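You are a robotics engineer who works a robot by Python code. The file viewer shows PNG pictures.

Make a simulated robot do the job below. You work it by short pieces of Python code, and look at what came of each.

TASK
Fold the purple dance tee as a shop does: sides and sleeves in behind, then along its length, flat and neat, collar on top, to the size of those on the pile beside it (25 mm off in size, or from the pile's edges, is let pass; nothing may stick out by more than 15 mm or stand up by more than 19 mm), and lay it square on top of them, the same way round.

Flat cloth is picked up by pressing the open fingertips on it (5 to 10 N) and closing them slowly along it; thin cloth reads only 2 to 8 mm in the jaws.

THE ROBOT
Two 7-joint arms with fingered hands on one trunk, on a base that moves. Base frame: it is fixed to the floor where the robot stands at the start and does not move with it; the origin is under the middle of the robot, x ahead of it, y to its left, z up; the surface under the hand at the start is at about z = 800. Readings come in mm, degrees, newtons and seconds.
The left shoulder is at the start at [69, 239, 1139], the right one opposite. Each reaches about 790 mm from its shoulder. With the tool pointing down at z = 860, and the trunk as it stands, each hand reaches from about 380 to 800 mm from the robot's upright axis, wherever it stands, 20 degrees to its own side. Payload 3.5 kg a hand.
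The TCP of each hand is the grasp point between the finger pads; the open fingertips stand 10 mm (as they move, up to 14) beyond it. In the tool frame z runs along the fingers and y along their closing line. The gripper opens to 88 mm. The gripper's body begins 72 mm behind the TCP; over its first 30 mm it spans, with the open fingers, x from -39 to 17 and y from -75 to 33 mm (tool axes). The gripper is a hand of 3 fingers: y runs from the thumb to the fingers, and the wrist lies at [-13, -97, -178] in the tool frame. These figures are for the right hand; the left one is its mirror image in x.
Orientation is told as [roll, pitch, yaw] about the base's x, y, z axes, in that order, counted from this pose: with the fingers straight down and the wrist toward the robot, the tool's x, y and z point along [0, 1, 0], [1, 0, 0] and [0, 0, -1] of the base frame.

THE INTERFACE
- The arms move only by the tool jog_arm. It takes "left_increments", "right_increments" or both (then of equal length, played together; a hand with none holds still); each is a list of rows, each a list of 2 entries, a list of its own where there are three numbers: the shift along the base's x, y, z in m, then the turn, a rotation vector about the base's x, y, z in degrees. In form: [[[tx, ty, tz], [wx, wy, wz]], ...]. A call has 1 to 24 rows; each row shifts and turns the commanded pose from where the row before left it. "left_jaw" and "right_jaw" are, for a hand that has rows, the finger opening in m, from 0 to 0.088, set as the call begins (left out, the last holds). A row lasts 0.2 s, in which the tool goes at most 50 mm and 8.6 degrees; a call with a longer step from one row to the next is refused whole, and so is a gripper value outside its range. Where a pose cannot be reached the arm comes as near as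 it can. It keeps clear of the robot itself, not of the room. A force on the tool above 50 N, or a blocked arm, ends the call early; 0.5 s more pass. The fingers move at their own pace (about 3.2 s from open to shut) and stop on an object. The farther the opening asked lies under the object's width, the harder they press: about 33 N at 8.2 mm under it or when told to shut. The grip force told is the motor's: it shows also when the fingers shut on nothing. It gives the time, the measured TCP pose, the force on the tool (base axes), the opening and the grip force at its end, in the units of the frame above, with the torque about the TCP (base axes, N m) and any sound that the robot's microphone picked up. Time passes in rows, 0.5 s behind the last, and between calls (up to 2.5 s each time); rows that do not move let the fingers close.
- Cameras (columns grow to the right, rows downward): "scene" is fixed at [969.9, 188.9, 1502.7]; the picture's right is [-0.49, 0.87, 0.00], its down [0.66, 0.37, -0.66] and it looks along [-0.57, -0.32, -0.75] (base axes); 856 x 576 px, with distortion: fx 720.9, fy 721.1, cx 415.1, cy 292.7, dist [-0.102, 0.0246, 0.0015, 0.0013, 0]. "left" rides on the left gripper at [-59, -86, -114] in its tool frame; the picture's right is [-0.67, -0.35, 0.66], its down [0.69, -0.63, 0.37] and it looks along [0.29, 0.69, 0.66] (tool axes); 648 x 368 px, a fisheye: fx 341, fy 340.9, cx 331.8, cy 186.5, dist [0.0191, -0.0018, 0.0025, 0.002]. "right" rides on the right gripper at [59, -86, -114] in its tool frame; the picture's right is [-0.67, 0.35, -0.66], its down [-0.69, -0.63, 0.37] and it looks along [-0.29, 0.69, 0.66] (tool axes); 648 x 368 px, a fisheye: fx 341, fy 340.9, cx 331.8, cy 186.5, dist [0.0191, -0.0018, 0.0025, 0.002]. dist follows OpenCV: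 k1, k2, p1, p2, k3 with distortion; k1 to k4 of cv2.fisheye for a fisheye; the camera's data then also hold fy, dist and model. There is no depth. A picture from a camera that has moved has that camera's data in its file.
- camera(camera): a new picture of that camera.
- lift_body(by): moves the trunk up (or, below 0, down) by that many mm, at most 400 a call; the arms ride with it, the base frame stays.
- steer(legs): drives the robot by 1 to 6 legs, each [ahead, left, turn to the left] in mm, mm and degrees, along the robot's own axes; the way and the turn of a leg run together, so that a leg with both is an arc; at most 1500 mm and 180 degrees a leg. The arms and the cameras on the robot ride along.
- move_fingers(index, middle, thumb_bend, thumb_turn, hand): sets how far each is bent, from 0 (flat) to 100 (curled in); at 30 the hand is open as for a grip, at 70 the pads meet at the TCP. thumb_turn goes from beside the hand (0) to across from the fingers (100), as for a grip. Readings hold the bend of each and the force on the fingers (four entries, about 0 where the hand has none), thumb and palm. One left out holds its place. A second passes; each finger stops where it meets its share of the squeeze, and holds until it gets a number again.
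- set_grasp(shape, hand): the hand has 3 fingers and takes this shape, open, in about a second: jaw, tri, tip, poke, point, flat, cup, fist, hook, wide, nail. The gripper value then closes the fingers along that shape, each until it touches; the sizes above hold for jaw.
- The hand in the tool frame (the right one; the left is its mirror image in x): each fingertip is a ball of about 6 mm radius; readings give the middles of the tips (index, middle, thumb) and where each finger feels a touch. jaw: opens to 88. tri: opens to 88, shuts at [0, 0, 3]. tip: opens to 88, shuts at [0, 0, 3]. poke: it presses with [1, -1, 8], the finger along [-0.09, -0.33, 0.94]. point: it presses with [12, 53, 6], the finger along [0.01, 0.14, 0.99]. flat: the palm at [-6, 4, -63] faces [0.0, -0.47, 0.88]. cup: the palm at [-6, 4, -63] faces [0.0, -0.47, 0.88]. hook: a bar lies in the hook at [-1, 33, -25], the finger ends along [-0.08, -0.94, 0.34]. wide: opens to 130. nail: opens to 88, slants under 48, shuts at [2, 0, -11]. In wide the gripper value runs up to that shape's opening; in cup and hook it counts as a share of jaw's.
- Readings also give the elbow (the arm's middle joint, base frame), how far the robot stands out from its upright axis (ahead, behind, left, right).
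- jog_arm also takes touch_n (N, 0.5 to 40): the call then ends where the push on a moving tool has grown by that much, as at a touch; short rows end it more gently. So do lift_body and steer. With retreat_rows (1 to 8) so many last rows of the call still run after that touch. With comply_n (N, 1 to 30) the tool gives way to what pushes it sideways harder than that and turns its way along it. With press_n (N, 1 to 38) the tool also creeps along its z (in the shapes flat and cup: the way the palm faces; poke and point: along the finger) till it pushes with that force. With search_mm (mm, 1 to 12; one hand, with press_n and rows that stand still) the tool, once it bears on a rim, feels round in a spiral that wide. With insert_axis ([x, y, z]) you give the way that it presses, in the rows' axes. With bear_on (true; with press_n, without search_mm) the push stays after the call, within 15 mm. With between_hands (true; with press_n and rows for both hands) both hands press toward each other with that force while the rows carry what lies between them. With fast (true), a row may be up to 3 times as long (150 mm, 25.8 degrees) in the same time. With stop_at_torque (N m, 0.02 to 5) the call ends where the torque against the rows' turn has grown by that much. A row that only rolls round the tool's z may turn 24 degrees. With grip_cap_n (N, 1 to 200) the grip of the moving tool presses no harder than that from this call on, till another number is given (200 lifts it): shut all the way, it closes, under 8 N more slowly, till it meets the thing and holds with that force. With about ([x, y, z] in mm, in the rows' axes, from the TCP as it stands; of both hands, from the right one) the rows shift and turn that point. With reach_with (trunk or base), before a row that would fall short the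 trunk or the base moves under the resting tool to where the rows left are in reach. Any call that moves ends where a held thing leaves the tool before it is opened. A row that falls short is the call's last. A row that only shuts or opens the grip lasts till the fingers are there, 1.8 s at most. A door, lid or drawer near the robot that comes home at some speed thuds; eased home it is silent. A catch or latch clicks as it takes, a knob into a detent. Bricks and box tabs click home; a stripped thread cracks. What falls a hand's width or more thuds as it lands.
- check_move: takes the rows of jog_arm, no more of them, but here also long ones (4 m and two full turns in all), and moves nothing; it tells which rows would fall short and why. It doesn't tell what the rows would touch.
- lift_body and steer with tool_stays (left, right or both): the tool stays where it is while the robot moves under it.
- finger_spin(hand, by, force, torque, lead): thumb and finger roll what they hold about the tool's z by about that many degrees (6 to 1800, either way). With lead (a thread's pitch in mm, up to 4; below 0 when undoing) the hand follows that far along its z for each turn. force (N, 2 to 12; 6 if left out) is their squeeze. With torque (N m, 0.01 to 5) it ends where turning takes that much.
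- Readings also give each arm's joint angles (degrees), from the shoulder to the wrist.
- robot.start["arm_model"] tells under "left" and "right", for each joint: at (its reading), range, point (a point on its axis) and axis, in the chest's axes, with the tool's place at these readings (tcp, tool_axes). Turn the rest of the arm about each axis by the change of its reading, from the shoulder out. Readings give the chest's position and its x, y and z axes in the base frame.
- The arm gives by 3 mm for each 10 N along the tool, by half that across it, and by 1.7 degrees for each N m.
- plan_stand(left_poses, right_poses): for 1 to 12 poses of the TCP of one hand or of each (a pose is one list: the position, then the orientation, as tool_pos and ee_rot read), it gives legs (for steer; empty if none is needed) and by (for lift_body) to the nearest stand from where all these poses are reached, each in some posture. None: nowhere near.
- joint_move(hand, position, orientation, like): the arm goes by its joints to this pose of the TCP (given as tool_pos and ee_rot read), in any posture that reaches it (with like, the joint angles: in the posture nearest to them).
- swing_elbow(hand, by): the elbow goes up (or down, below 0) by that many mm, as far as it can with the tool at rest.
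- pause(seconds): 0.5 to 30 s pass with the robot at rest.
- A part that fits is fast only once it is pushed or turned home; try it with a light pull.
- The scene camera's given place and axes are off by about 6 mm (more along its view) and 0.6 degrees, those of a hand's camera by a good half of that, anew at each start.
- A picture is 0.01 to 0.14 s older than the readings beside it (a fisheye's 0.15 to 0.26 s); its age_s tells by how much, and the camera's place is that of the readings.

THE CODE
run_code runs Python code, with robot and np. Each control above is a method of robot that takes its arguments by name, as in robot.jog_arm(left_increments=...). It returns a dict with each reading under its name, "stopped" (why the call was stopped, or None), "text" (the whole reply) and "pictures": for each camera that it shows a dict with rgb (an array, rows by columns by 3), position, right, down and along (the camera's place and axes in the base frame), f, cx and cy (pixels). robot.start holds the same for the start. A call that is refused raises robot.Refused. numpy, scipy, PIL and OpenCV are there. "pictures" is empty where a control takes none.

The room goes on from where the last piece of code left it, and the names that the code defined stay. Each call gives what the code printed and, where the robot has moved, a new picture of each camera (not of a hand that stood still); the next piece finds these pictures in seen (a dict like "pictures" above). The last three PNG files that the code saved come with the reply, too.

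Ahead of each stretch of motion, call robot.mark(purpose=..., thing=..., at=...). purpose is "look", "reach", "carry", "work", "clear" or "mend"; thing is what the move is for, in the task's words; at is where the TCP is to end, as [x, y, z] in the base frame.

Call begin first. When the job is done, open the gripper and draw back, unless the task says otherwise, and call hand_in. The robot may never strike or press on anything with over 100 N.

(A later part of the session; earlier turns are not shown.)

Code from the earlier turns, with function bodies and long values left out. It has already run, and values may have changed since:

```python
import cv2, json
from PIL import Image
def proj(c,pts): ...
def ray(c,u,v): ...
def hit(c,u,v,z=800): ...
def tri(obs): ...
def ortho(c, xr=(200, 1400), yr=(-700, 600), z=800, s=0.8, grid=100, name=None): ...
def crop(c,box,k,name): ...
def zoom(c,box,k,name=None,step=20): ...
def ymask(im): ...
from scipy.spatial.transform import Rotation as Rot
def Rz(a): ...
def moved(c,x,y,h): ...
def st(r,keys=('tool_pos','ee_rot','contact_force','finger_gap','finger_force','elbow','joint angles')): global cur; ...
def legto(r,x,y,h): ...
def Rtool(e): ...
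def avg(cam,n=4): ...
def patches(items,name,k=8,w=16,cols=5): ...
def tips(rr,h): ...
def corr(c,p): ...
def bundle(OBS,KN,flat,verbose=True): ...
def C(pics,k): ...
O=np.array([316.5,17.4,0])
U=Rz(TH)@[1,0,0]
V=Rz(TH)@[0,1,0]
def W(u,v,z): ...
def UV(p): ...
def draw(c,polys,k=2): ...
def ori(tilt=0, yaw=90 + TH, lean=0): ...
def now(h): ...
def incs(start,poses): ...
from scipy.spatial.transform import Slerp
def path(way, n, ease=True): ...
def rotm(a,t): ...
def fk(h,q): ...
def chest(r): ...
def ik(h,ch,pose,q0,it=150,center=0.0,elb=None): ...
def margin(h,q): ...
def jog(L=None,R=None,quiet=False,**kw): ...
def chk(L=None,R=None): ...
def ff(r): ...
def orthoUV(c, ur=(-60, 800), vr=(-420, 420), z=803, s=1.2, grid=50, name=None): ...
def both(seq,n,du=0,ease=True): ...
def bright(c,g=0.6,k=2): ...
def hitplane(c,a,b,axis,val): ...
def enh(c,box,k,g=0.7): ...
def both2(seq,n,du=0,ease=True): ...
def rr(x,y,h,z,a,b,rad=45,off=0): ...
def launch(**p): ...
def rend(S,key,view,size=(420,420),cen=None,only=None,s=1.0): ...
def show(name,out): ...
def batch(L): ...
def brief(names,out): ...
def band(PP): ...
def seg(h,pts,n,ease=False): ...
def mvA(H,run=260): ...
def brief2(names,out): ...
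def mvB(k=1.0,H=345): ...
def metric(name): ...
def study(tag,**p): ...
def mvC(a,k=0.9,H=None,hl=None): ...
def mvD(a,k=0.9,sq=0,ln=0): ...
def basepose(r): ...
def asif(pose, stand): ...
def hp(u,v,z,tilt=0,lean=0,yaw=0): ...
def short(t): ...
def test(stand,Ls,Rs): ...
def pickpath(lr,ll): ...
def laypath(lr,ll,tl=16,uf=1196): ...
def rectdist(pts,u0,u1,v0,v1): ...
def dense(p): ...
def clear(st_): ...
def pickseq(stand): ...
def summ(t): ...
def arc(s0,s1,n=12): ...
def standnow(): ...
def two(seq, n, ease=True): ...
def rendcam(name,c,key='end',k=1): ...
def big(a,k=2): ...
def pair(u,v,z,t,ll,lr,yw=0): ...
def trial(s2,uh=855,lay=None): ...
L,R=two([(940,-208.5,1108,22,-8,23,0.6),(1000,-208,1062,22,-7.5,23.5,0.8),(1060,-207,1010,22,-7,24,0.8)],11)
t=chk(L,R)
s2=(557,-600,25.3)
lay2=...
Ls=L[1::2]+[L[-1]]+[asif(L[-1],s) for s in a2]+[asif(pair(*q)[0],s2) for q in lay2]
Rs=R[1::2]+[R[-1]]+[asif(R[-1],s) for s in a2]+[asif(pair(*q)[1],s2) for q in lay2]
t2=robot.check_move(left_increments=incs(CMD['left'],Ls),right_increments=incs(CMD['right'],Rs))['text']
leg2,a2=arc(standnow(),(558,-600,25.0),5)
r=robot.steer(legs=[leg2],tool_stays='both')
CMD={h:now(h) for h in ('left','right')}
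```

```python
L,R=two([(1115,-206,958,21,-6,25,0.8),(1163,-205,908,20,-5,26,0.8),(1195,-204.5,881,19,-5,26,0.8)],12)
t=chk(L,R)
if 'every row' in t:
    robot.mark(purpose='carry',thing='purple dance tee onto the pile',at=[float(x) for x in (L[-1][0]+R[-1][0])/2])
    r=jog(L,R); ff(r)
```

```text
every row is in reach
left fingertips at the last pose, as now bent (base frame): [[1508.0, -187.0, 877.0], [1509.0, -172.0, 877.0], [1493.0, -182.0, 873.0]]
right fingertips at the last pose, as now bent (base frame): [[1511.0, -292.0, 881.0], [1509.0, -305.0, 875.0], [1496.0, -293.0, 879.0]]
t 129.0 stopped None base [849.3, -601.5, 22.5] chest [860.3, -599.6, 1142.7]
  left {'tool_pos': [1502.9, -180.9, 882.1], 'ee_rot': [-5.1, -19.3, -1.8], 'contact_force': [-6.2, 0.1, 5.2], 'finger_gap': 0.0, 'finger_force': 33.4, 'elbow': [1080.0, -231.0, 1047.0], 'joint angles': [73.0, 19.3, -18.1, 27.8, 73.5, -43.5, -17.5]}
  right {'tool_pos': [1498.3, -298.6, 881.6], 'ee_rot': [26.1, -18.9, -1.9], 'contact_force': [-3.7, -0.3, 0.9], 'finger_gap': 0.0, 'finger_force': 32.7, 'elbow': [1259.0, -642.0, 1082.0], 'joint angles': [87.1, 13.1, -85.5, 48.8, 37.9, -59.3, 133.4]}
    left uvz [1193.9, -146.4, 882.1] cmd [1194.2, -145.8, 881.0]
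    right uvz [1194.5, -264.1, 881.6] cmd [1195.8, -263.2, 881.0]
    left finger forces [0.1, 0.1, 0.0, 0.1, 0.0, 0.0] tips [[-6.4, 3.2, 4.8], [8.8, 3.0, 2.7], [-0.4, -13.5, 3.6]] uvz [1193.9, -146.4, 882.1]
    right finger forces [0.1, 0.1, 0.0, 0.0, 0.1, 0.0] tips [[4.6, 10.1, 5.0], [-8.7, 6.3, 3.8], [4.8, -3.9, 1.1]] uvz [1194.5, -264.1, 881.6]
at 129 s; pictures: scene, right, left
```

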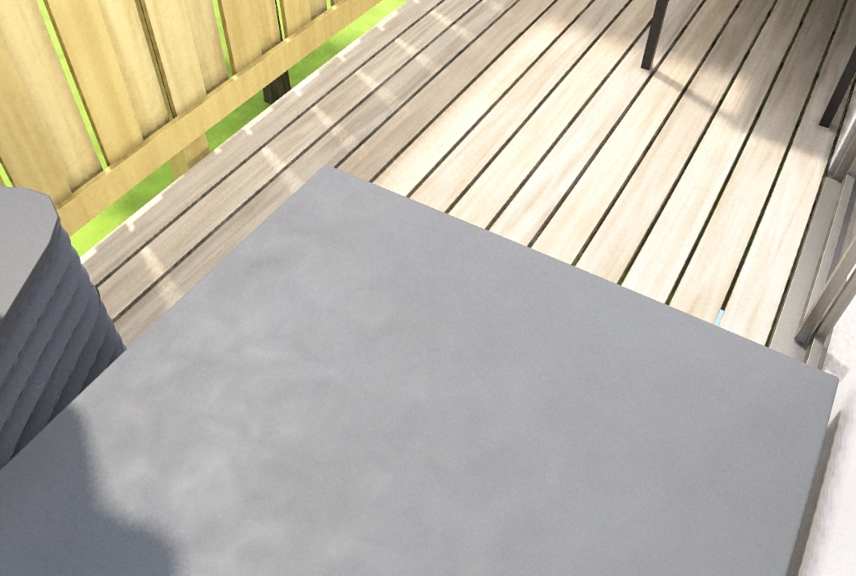

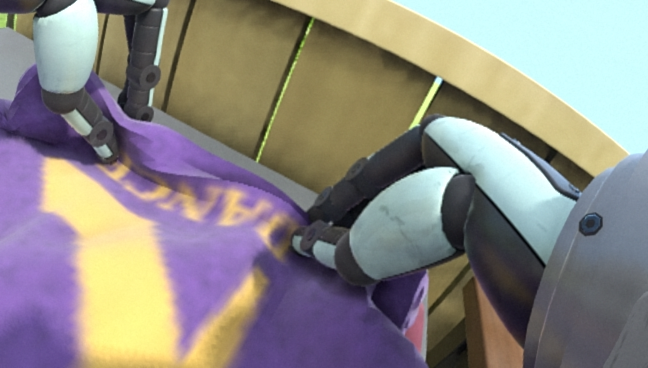

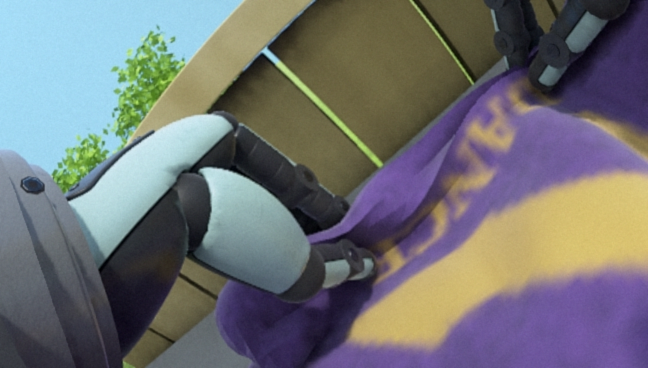

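```python
Lc=avg('left',4); Rc=avg('right',4); P22={'left':Lc,'right':Rc}
cl=C(P22,'left'); cr=C(P22,'right')
def outline(c,k=2,g=0.7,z=855):
    im=enh(c,(0,0,648,368),k,g)
    pts=[(918,-69),(1232,-69),(1232,-338),(918,-347),(878,-284),(900,-209),(878,-135),(918,-69)]
    for a,b in zip(pts[:-1],pts[1:]):
        for t_ in np.linspace(0,1,40):
            X=W(a[0]+(b[0]-a[0])*t_,a[1]+(b[1]-a[1])*t_,z)
            if (X-c['position'])@np.array(c['along'])>10:
                x,y=proj(c,X); cv2.circle(im,(int((x+.5)*k),int((y+.5)*k)),2,(0,255,0),-1)
    return im
Image.fromarray(outline(cl)).save('l0.png'); Image.fromarray(outline(cr)).save('r0.png')
print(UV(cl['position']),UV(cr['position']))
```

```text
[1074.4 -194.4  962.1] [1067.9 -266.4  969.8]
at 129 s; pictures: l0.png, r0.png
```

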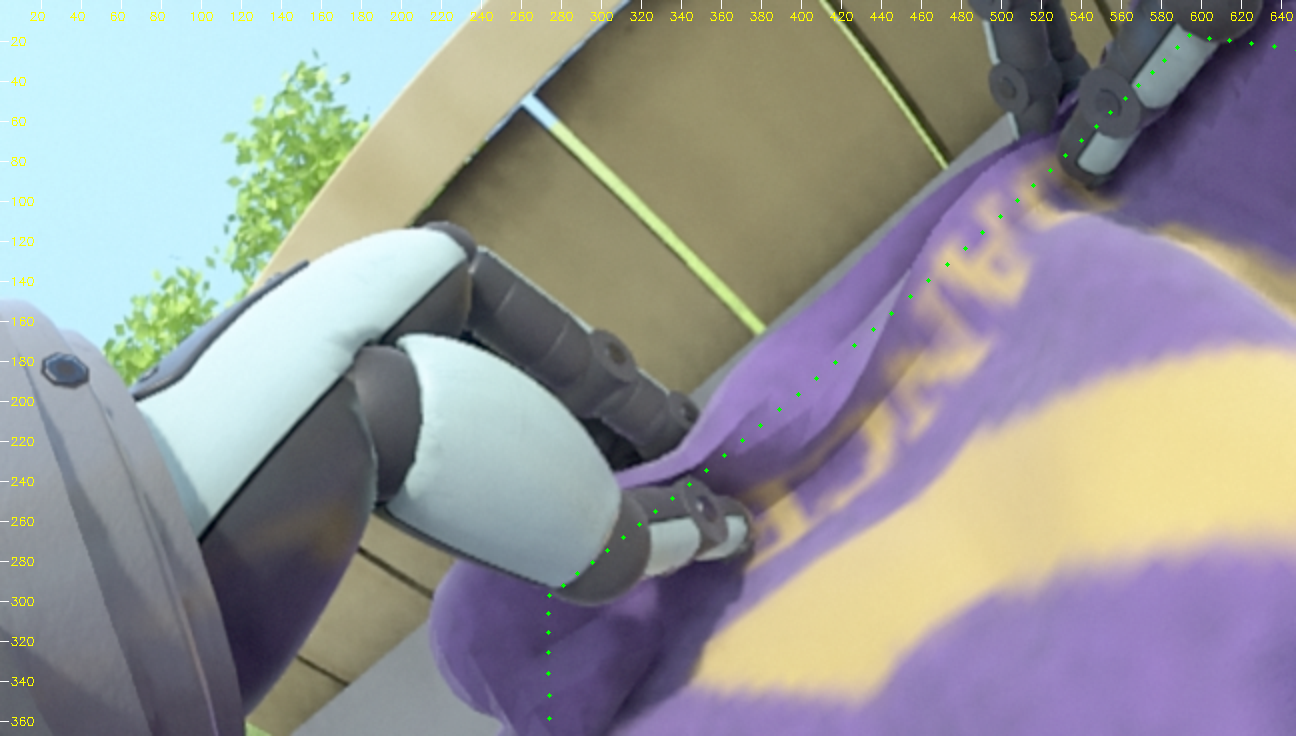

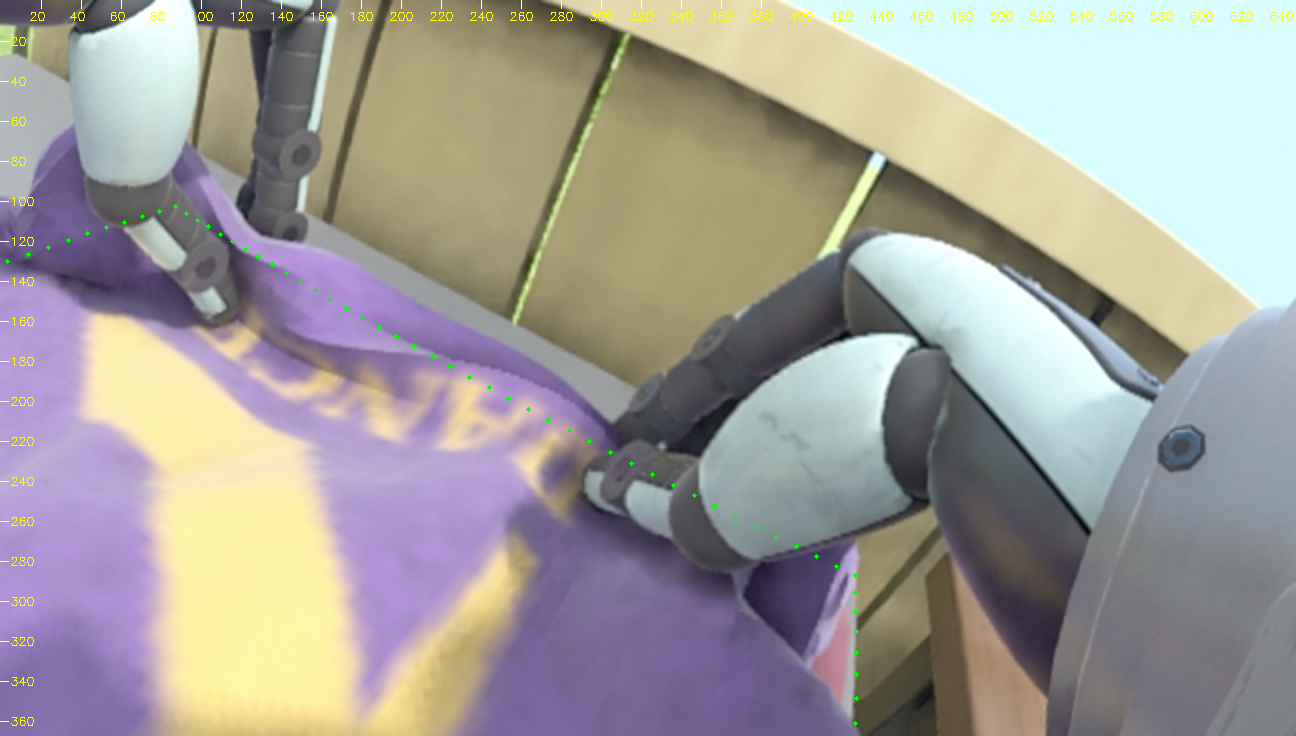

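```python
from scipy.ndimage import gaussian_filter, uniform_filter
def ortho_raw(c,ur,vr,z,s):
    us=ur[0]+np.arange(int((ur[1]-ur[0])*s))/s; vs=vr[1]-np.arange(int((vr[1]-vr[0])*s))/s
    Vv,Uu=np.meshgrid(vs,us,indexing='ij'); X=O+Uu[...,None]*U+Vv[...,None]*V+[0,0,z]
    a,b=proj(c,X); ok=(a>1)&(a<c['rgb'].shape[1]-2)&(b>1)&(b<c['rgb'].shape[0]-2)&((X-c['position'])@np.array(c['along'])>0)
    return cv2.remap(np.ascontiguousarray(c['rgb']),a.astype('f4'),b.astype('f4'),cv2.INTER_LINEAR),ok
rows=[]
for z in (875,885,895,905):
    a,oa=ortho_raw(cl,(1090,1240),(-300,-110),z,2.5); b,ob=ortho_raw(cr,(1090,1240),(-300,-110),z,2.5)
    ya=a[...,1].astype(float)/(a[...,2]+1.); yb=b[...,1].astype(float)/(b[...,2]+1.)
    im=np.stack([np.clip((ya-0.5)*300,0,255)*oa,np.clip((yb-0.5)*300,0,255)*ob,np.clip((yb-0.5)*300,0,255)*ob],-1).astype('u1').copy()
    cv2.putText(im,str(z),(5,20),0,0.7,(255,255,0),2); rows.append(im)
Image.fromarray(np.hstack(rows)).save('st.png')
```

```text
at 129 s; pictures: st.png
```

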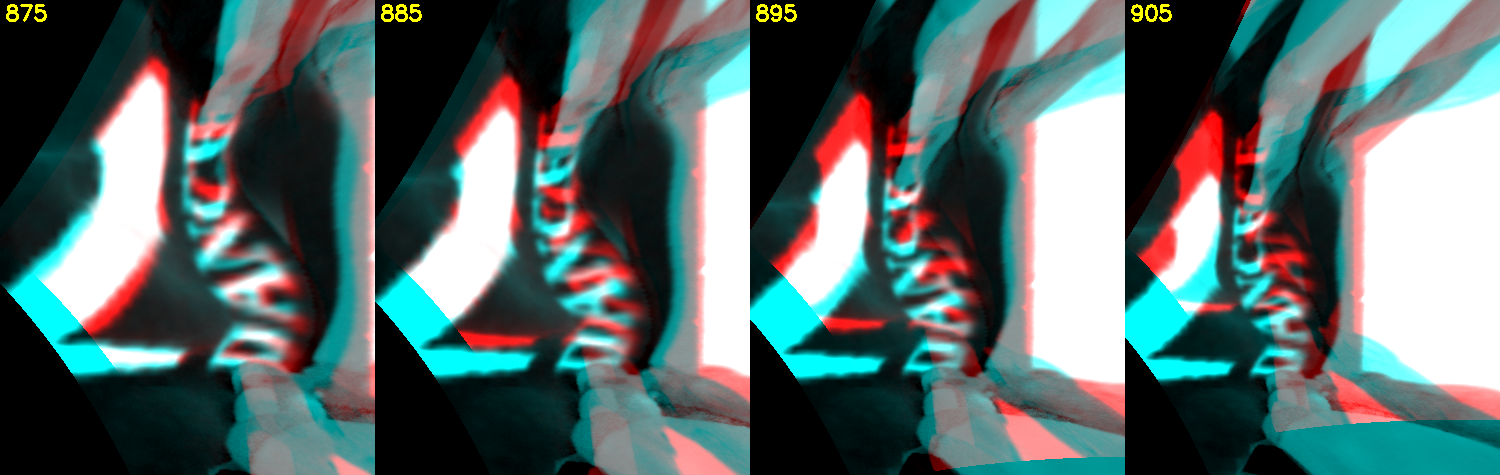

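```python
seq=[(1195,-204.5,882.5,19),(1196,-204.5,884,19.5),(1199,-204.5,885,20.5),(1202,-204.5,886,21.5),(1205,-204.5,887,22.5),(1208,-204.5,888,23.5),(1211,-204.5,889,24.5)]
L=[pair(*q,-5,26,0.8)[0] for q in seq]; R=[pair(*q,-5,26,0.8)[1] for q in seq]
t=chk(L,R)
if 'every row' in t:
    robot.mark(purpose='clear',thing='purple dance tee: let go of the fold',at=[float(x) for x in (L[-1][0]+R[-1][0])/2])
    r=jog(L,R,left_jaw=0.034,right_jaw=0.034); ff(r)
```

```text
every row is in reach
left fingertips at the last pose, as now bent (base frame): [[1525.0, -188.0, 886.0], [1525.0, -173.0, 886.0], [1510.0, -182.0, 880.0]]
right fingertips at the last pose, as now bent (base frame): [[1527.0, -292.0, 890.0], [1526.0, -305.0, 884.0], [1513.0, -294.0, 887.0]]
t 131.1 stopped None base [849.4, -601.5, 22.5] chest [861.3, -599.3, 1142.5]
  left {'tool_pos': [1519.3, -181.1, 888.3], 'ee_rot': [-5.1, -24.3, -1.8], 'contact_force': [-3.1, -1.8, 1.3], 'finger_gap': 37.1, 'finger_force': 0.0, 'elbow': [1094.0, -245.0, 1065.0], 'joint angles': [77.1, 16.7, -12.7, 17.1, 80.3, -36.9, -34.7]}
  right {'tool_pos': [1515.1, -298.4, 889.2], 'ee_rot': [26.0, -24.1, -1.9], 'contact_force': [-3.6, -1.0, 0.5], 'finger_gap': 38.2, 'finger_force': 0.1, 'elbow': [1255.0, -636.0, 1080.0], 'joint angles': [87.3, 11.8, -86.7, 45.2, 32.1, -57.8, 135.1]}
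    left uvz [1210.3, -145.8, 888.3] cmd [1210.2, -145.8, 889.0]
    right uvz [1211.2, -263.2, 889.2] cmd [1211.8, -263.2, 889.0]
    left finger forces [0.0, 0.0, 0.1, 0.1, 0.0, 0.0] tips [[-4.4, 22.9, 2.9], [9.5, 23.3, 2.7], [1.1, -27.1, 3.4]] uvz [1210.3, -145.8, 888.3]
    right finger forces [0.0, 0.1, 0.1, 0.0, 0.0, 0.0] tips [[4.6, 22.7, 2.9], [-9.3, 22.7, 3.8], [-0.5, -27.7, 2.9]] uvz [1211.2, -263.2, 889.2]
at 131 s; pictures: scene, right, left
```

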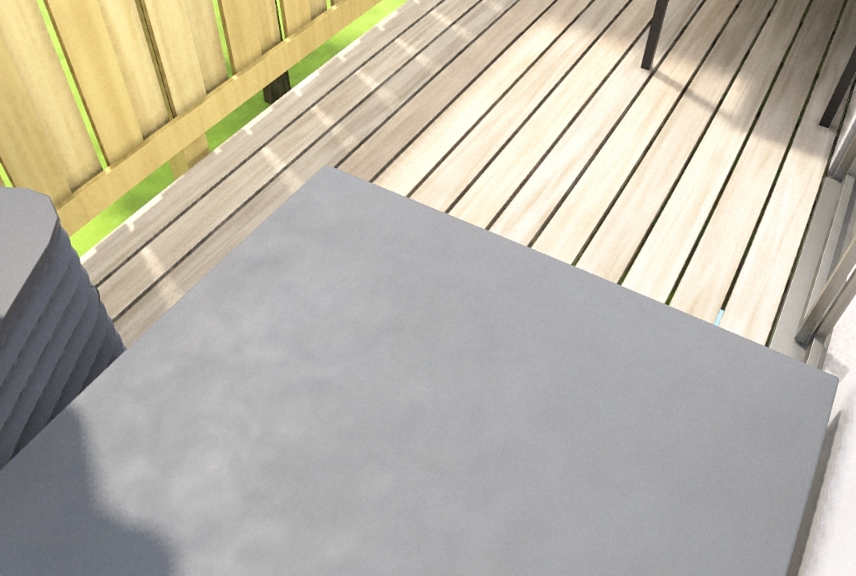

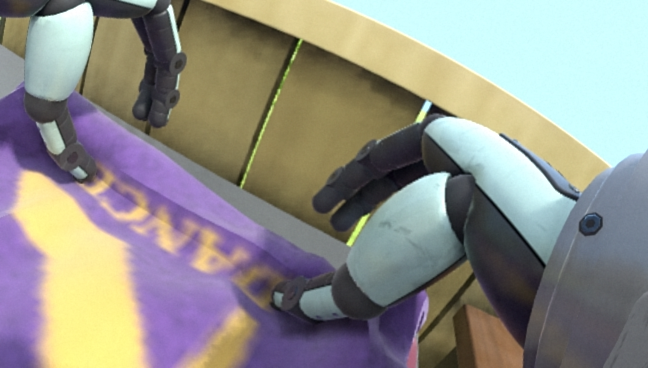

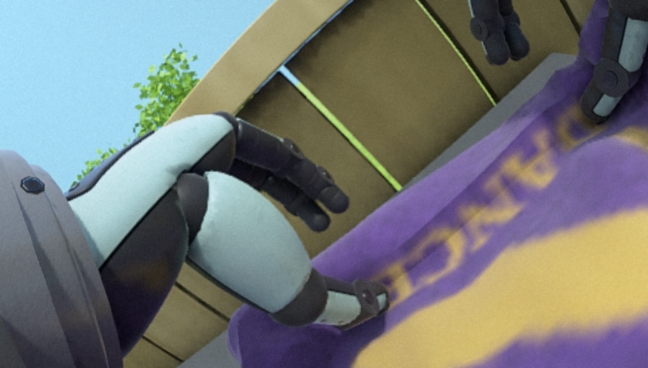

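```python
P23=dict(seen)
# camera in the tool frame (calibrated), from the present pictures
CT={}
for h in ('left','right'):
    c=C(P23,h); p,Rr=now(h); Rm=Rr.as_matrix()
    CT[h]=(Rm.T@(np.array(c['position'])-p),[Rm.T@np.array(c[k]) for k in ('right','down','along')],c)
def camat(h,pose):
    p,Rr=pose; Rm=Rr.as_matrix(); o,ax,c0=CT[h]; c=dict(c0); c['position']=p+Rm@o
    for k,a in zip(('right','down','along'),ax): c[k]=Rm@a
    return c
MASK={'left':np.array([(0,140),(70,175),(150,115),(235,108),(352,195),(335,240),(395,280),(385,320),(250,330),(200,280),(120,368),(0,368)],'f4')}
MASK['right']=MASK['left'].copy(); MASK['right'][:,0]=660-MASK['right'][:,0]
PP=np.array([W(u,v,z) for u,v,z in [(905,-60,850),(1060,-60,860),(1240,-60,870),(1240,-205,880),(1240,-350,870),(1060,-355,860),(905,-355,850),(870,-284,830),(870,-135,830),(1060,-205,880),(1150,-130,880),(1150,-280,880),(980,-130,880),(980,-280,880)]])
def margin(h,pose):
    c=camat(h,pose); a,b=proj(c,PP)
    m=np.minimum(np.minimum(a,648-a),np.minimum(b,368-b))
    m2=np.array([-cv2.pointPolygonTest(MASK[h],(float(x),float(y)),True) for x,y in zip(a,b)])
    return min(m.min(),m2.min())
import itertools
best={}
for h,vs,ls,ys in (('left',(-160,-120,-80,-40),(-30,-20,-10,0,10),(-15,0,15,30)),('right',(-250,-290,-330,-370),(-5,5,15,25,35),(-30,-15,0,15,30))):
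    out=[]
    for u,v,z,t_,l,y in itertools.product((880,930,980,1030,1080),vs,(1020,1060,1100,1140),(-25,-15,-5,5),ls,ys):
        m=margin(h,hp(u,v,z,t_,l,y))
        if m>5: out.append((z,-m,u,v,t_,l,y))
    out.sort(); best[h]=out; print(h,len(out)); 
    for o in out[:12]: print(np.round(o))
```

```text
left 108
[1020.   -7.  980.  -40.  -25.  -30.   15.]
[1020.   -5.  930.  -40.  -15.  -30.   15.]
[1020.   -5.  880.  -40.    5.  -20.    0.]
[1060.  -15.  880.  -40.    5.    0.  -15.]
[1060.  -12.  880.  -40.    5.  -20.    0.]
[1060.  -10.  880.  -40.   -5.  -20.    0.]
[1060.   -9.  980.  -80.  -25.  -20.   30.]
[1060.   -8.  880.  -40.  -25.  -30.   30.]
[1060.   -8.  930.  -40.  -15.  -30.   15.]
[1060.   -7.  880.  -40.   -5.  -30.   15.]
[1060.   -6.  880.  -40.    5.  -30.    0.]
[1060.   -5.  880. -120.    5.  -20.   15.]
right 168
[1020.  -11.  880. -370.    5.   35.  -15.]
[1020.  -10.  880. -370.    5.   15.    0.]
[1020.   -7.  930. -370.  -15.   25.  -15.]
[1020.   -6.  880. -370.   -5.   25.  -15.]
[1020.   -6.  930. -370.  -15.   35.  -15.]
[1060.  -16.  880. -370.    5.   15.    0.]
[1060.  -15.  880. -250.    5.   -5.    0.]
[1060.  -14.  880. -370.   -5.   25.  -15.]
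[1060.  -13.  880. -290.    5.    5.    0.]
[1060.  -13.  980. -370.  -15.   25.    0.]
[1060.  -12.  930. -370.  -15.   25.  -15.]
[1060.  -12.  880. -370.    5.   25.    0.]
at 131 s; pictures: none, as the robot has not moved
```

```python
def up_path(h,pose,n=12,rise=35):
    p0,R0=CMD[h]
    return path([CMD[h],(p0+[0,0,rise]+(pose[0]-p0)*[0.03,0.03,0],Slerp([0,1],Rot.concatenate([R0,pose[1]]))(0.08)),pose],n)
def ok1(h,rows):
    t=robot.check_move(**{h+'_increments':incs(CMD[h],rows)})['text']; return short(t)
for h in ('left','right'):
    c=[o for o in best[h] if o[0]<=1100 and -o[1]>9 and o[2]>=930]
    c.sort(key=lambda o:(o[1]+0.15*(o[0]-1060)))
    for o in c[:14]:
        z,m,u,v,t_,l,y=o
        print(h,(u,v,z,t_,l,y),round(-m),ok1(h,up_path(h,hp(u,v,z,t_,l,y),6))[:130])
```

```text
left (980, -40, 1100, -25, -20, 15) 17 every row is in reach
left (930, -40, 1100, -5, -20, 0) 15 every row is in reach
left (980, -40, 1100, -15, -20, 0) 15 every row is in reach
left (980, -40, 1100, -25, -20, 30) 14 every row is in reach
left (1030, -40, 1100, -25, -20, 0) 13 left hand would fall short: row 3, 4, 5, 6 (row 3: the arm is stretched; short by 50.0 mm and 10.0 degrees; no clear posture reach
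left (930, -40, 1100, -15, -30, 15) 10 every row is in reach
right (980, -370, 1100, -25, 15, -30) 21 every row is in reach
right (980, -370, 1060, -15, 25, 0) 13 every row is in reach
right (930, -370, 1100, -5, 25, 0) 19 every row is in reach
right (930, -370, 1060, -15, 25, -15) 12 every row is in reach
right (930, -370, 1100, -5, 15, 0) 17 every row is in reach
right (930, -330, 1100, -5, 15, 0) 17 every row is in reach
right (980, -330, 1100, -15, 15, 0) 17 every row is in reach
right (980, -370, 1100, -15, 25, 0) 17 every row is in reach
right (980, -370, 1060, -25, 25, -15) 10 every row is in reach
right (930, -370, 1060, -5, 25, 0) 9 every row is in reach
right (930, -290, 1100, -5, 5, 0) 14 every row is in reach
right (1030, -370, 1100, -25, 25, 0) 13 every row is in reach
right (930, -370, 1100, -15, 25, -15) 13 every row is in reach
right (930, -250, 1100, -5, 5, -15) 12 right hand would fall short: row 6 (row 6: the arm would meet the robot's body; short by 9.0 mm and 1.0 degrees; the last pose is
at 135 s; pictures: scene, right
```

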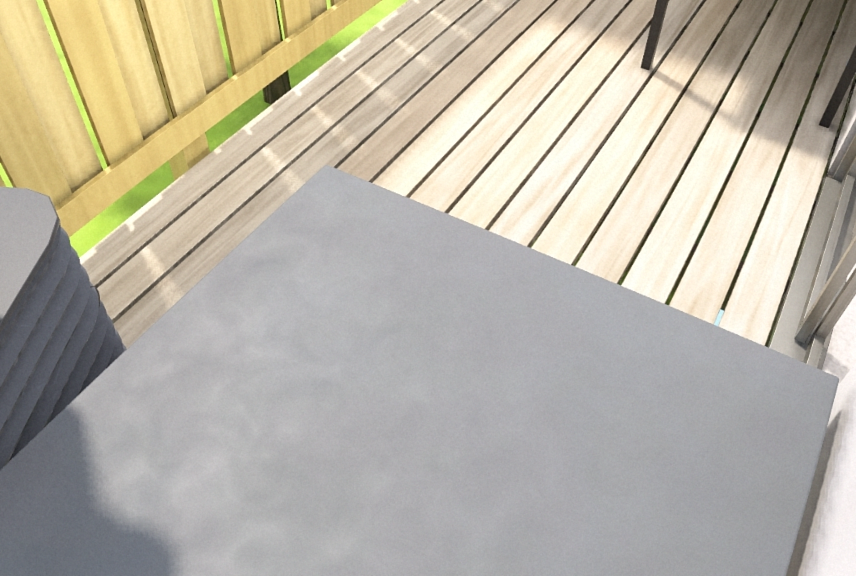

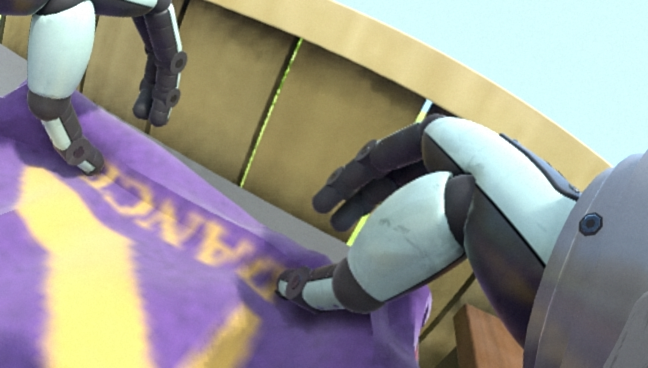

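```python
pl=hp(925,-45,1088,-4,-18,0); pr=hp(930,-355,1085,-5,20,0)
print(margin('left',pl),margin('right',pr))
def up_path2(h,pose,n):
    p0,R0=CMD[h]; sl=Slerp([0,1],Rot.concatenate([R0,pose[1]])); d=pose[0]-p0
    return path([CMD[h],(p0+[0,0,25]+d*[0.015,0.015,0],sl(0.02)),(p0+d*[0.25,0.25,0.5],sl(0.2)),pose],n)
L=up_path2('left',pl,13); R=up_path2('right',pr,13)
t=chk(L,R)
if 'every row' in t:
    robot.mark(purpose='clear',thing='purple dance tee',at=[float(x) for x in pr[0]])
    r=jog(L,R); ff(r)
```

```text
8.597457812835728 18.909217783101933
every row is in reach
left fingertips at the last pose, as now bent (base frame): [[1262.0, -75.0, 1083.0], [1262.0, -62.0, 1079.0], [1215.0, -68.0, 1085.0]]
right fingertips at the last pose, as now bent (base frame): [[1254.0, -373.0, 1080.0], [1253.0, -387.0, 1076.0], [1207.0, -376.0, 1084.0]]
t 140.5 stopped None base [849.4, -601.5, 22.5] chest [861.8, -598.8, 1143.0]
  left {'tool_pos': [1239.8, -67.9, 1086.9], 'ee_rot': [-18.1, 3.7, -2.4], 'contact_force': [-0.1, 1.4, -0.4], 'finger_gap': 34.2, 'finger_force': 0.0, 'elbow': [919.0, -74.0, 1112.0], 'joint angles': [63.0, 64.1, -13.3, 74.5, 125.7, -112.5, 36.4]}
  right {'tool_pos': [1230.7, -378.3, 1084.3], 'ee_rot': [19.8, 4.9, -2.4], 'contact_force': [-1.3, -0.3, -1.7], 'finger_gap': 33.1, 'finger_force': 0.0, 'elbow': [1277.0, -703.0, 1260.0], 'joint angles': [113.6, 34.3, -73.0, 110.8, 110.0, -114.0, 170.6]}
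    left uvz [926.1, -44.9, 1086.9] cmd [925.0, -45.0, 1088.0]
    right uvz [930.6, -355.4, 1084.3] cmd [930.0, -355.0, 1085.0]
    left finger forces [0.0, 0.0, 0.0, 0.1, 0.1, 0.0] tips [[-4.4, 22.9, 2.9], [9.5, 23.3, 2.7], [0.6, -23.4, 3.2]] uvz [926.1, -44.9, 1086.9]
    right finger forces [0.0, 0.0, 0.1, 0.0, 0.2, 0.1] tips [[4.6, 22.7, 2.9], [-9.3, 22.7, 3.8], [0.0, -23.6, 3.3]] uvz [930.6, -355.4, 1084.3]
at 140 s; pictures: scene, right, left
```

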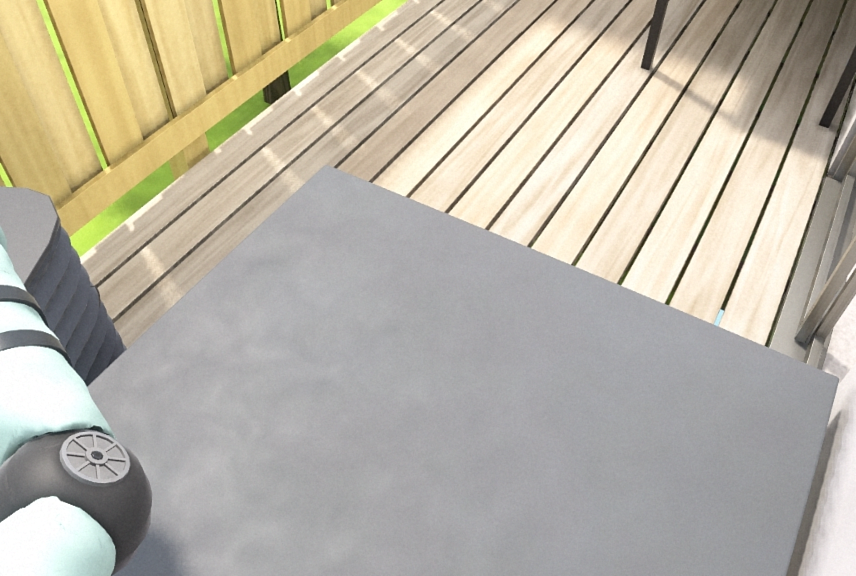

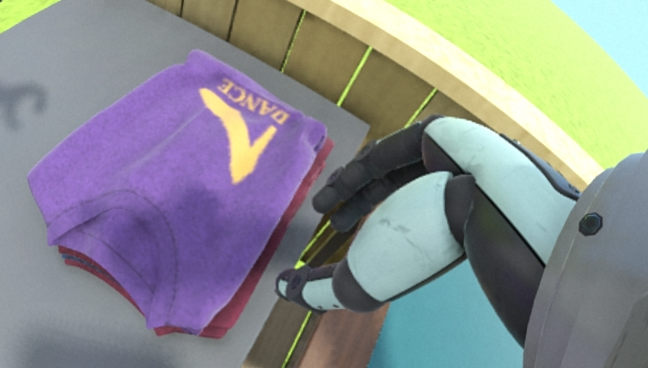

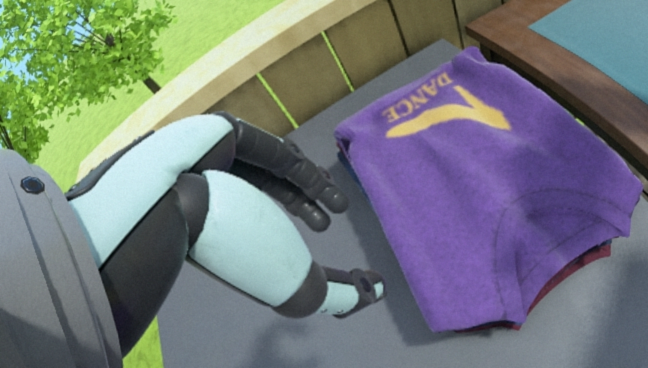

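```python
Lc=avg('left',8); Rc=avg('right',8); P24={'left':Lc,'right':Rc}
cl=C(P24,'left'); cr=C(P24,'right'); print(UV(cl['position']),UV(cr['position']))
Image.fromarray(enh(cl,(320,30,648,350),4,0.65)).save('l0.png')
Image.fromarray(enh(cr,(15,35,345,350),4,0.8)).save('r0.png')
def brt(c,g): d=dict(c); d['rgb']=(255*(c['rgb']/255.)**g).astype('u1'); return d
a=orthoUV(brt(cl,0.65),(830,1290),(-400,-10),865,2); b=orthoUV(brt(cr,0.8),(830,1290),(-400,-10),865,2)
Image.fromarray(np.hstack([a,b])).save('o1.png')
```

```text
[ 847.2  -64.7 1214.5] [ 850.3 -343.  1215.7]
at 140 s; pictures: l0.png, r0.png, o1.png
```

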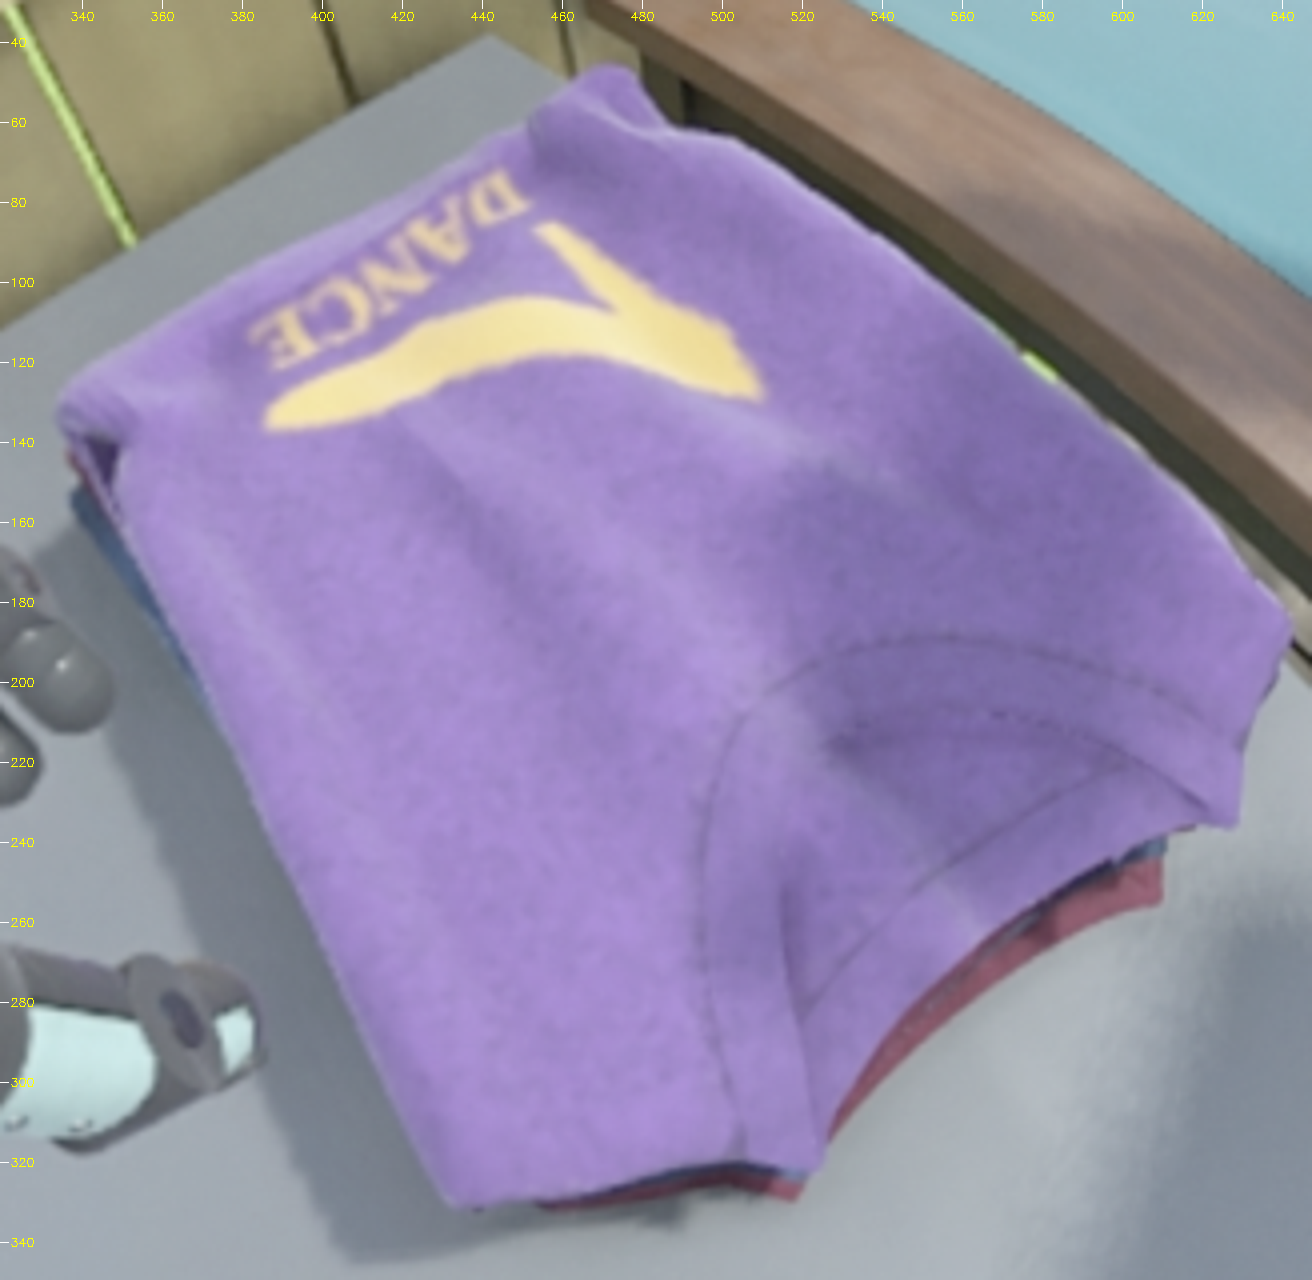

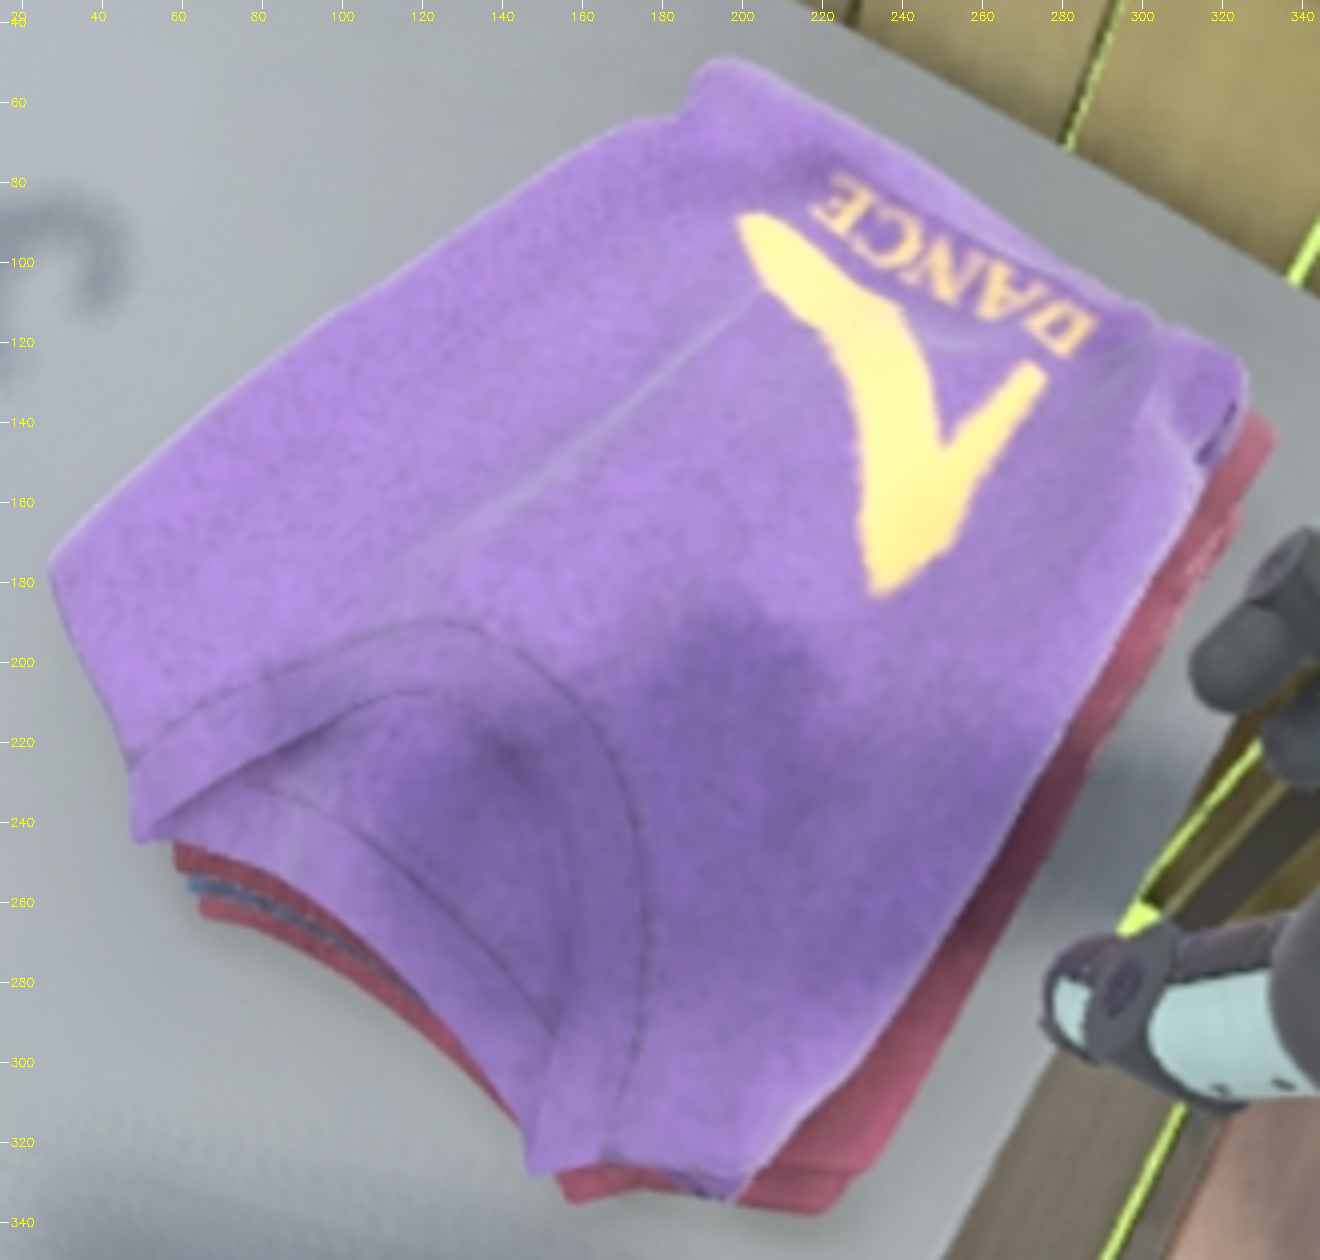

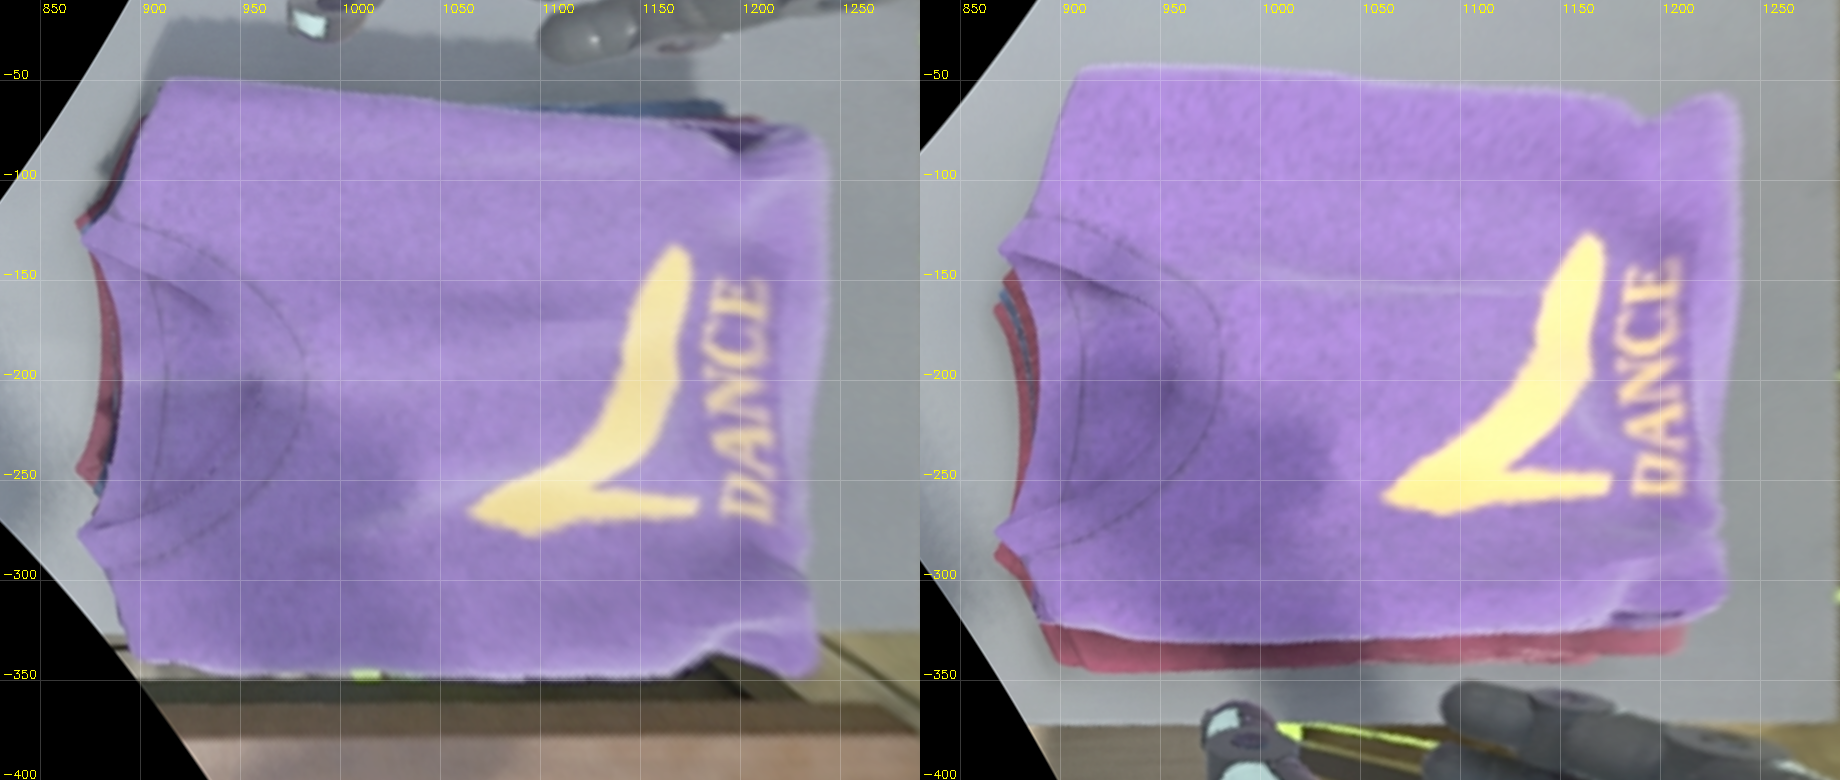

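```python
Fe={'L collar tip':((523,323),(48,245)),'R collar tip':((629,236),(147,328)),'L shoulder':((433,331),(27,176)),'R shoulder':((643,186),(200,334)),
'tick tip':((511,129),(233,184)),'short end':((456,86),(274,127)),'long end':((386,135),(200,89)),'crotch':((474,108),(250,147)),'bottom L collar tip':((518,330),(65,263)),'bottom R tip':((610,255),(158,335))}
for k,(a,b) in Fe.items():
    p,res=tri([(cl,*a),(cr,*b)]); print(k,UV(p),res)
def avgf(cam,n):
    Ls=[robot.camera(camera=cam)['pictures'][cam] for i in range(n)]
    c=dict(Ls[0]); c['rgb']=np.mean([l['rgb'].astype('f4') for l in Ls],0); return c
Q={'left':avgf('left',24),'right':avgf('right',24)}; ql=C(Q,'left'); qr=C(Q,'right')
def sweep(ca,cb,ur=(860,1260),vr=(-360,-30),zs=np.arange(845,905,1.0),s=1.0,w=9):
    sc=[]
    for z in zs:
        ims=[]
        for c in (ca,cb):
            a,ok=ortho_raw(c,ur,vr,z,s); g=np.log(a.astype('f4').sum(2)+10); g=gaussian_filter(g,0.9*s)-gaussian_filter(g,4*s)
            g=g/np.sqrt(gaussian_filter(g*g,4*s)+1e-5); ims.append(g)
        a,b=ims; sc.append(gaussian_filter(a*b,w*s)/np.sqrt(gaussian_filter(a*a,w*s)*gaussian_filter(b*b,w*s)+1e-9))
    sc=np.array(sc); return zs[sc.argmax(0)],sc.max(0),sc
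Zm,Cm,SC=sweep(ql,qr)
def showZ(Zm,Cm,name,ur=(860,1260),vr=(-360,-30),thr=0.2,lo=850,hi=895):
    im=cv2.applyColorMap(np.clip((Zm-lo)/(hi-lo)*255,0,255).astype('u1'),cv2.COLORMAP_JET)[...,::-1].copy(); im[Cm<thr]=60
    im=cv2.resize(im,None,fx=3,fy=3,interpolation=cv2.INTER_NEAREST)
    for u in range(ur[0]+20,ur[1],20):
        for v in range(vr[0]+10,vr[1],20):
            i=vr[1]-v; j=u-ur[0]
            if Cm[i,j]>thr: cv2.putText(im,str(int(Zm[i,j]-800)),(j*3-10,i*3+5),0,0.45,(0,0,0),1)
    for u in range(900,ur[1],50): cv2.putText(im,str(u),((u-ur[0])*3,12),0,0.5,(255,255,255),1)
    for v in range(-350,vr[1],50): cv2.putText(im,str(v),(0,(vr[1]-v)*3),0,0.5,(255,255,255),1)
    Image.fromarray(im).save(name)
showZ(Zm,Cm,'z.png')
```

```text
L collar tip [ 869.9 -129.7  857. ] [0.7 0.7]
R collar tip [ 867.4 -276.1  867.4] [0.5 0.5]
L shoulder [910.8 -49.9 869.6] [1.9 1.9]
R shoulder [ 891.9 -323.5  883.9] [2.3 2.3]
tick tip [1055.5 -261.1  874.8] [1.3 1.3]
short end [1162.9 -255.4  878.6] [1. 1.]
long end [1159.1 -131.7  873.1] [2. 2.]
crotch [1114.2 -247.9  876.1] [1.1 1.1]
bottom L collar tip [ 870.4 -130.9  799.2] [0.5 0.5]
bottom R tip [ 870.9 -278.4  800.4] [0.2 0.2]
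at 140 s; pictures: z.png
```

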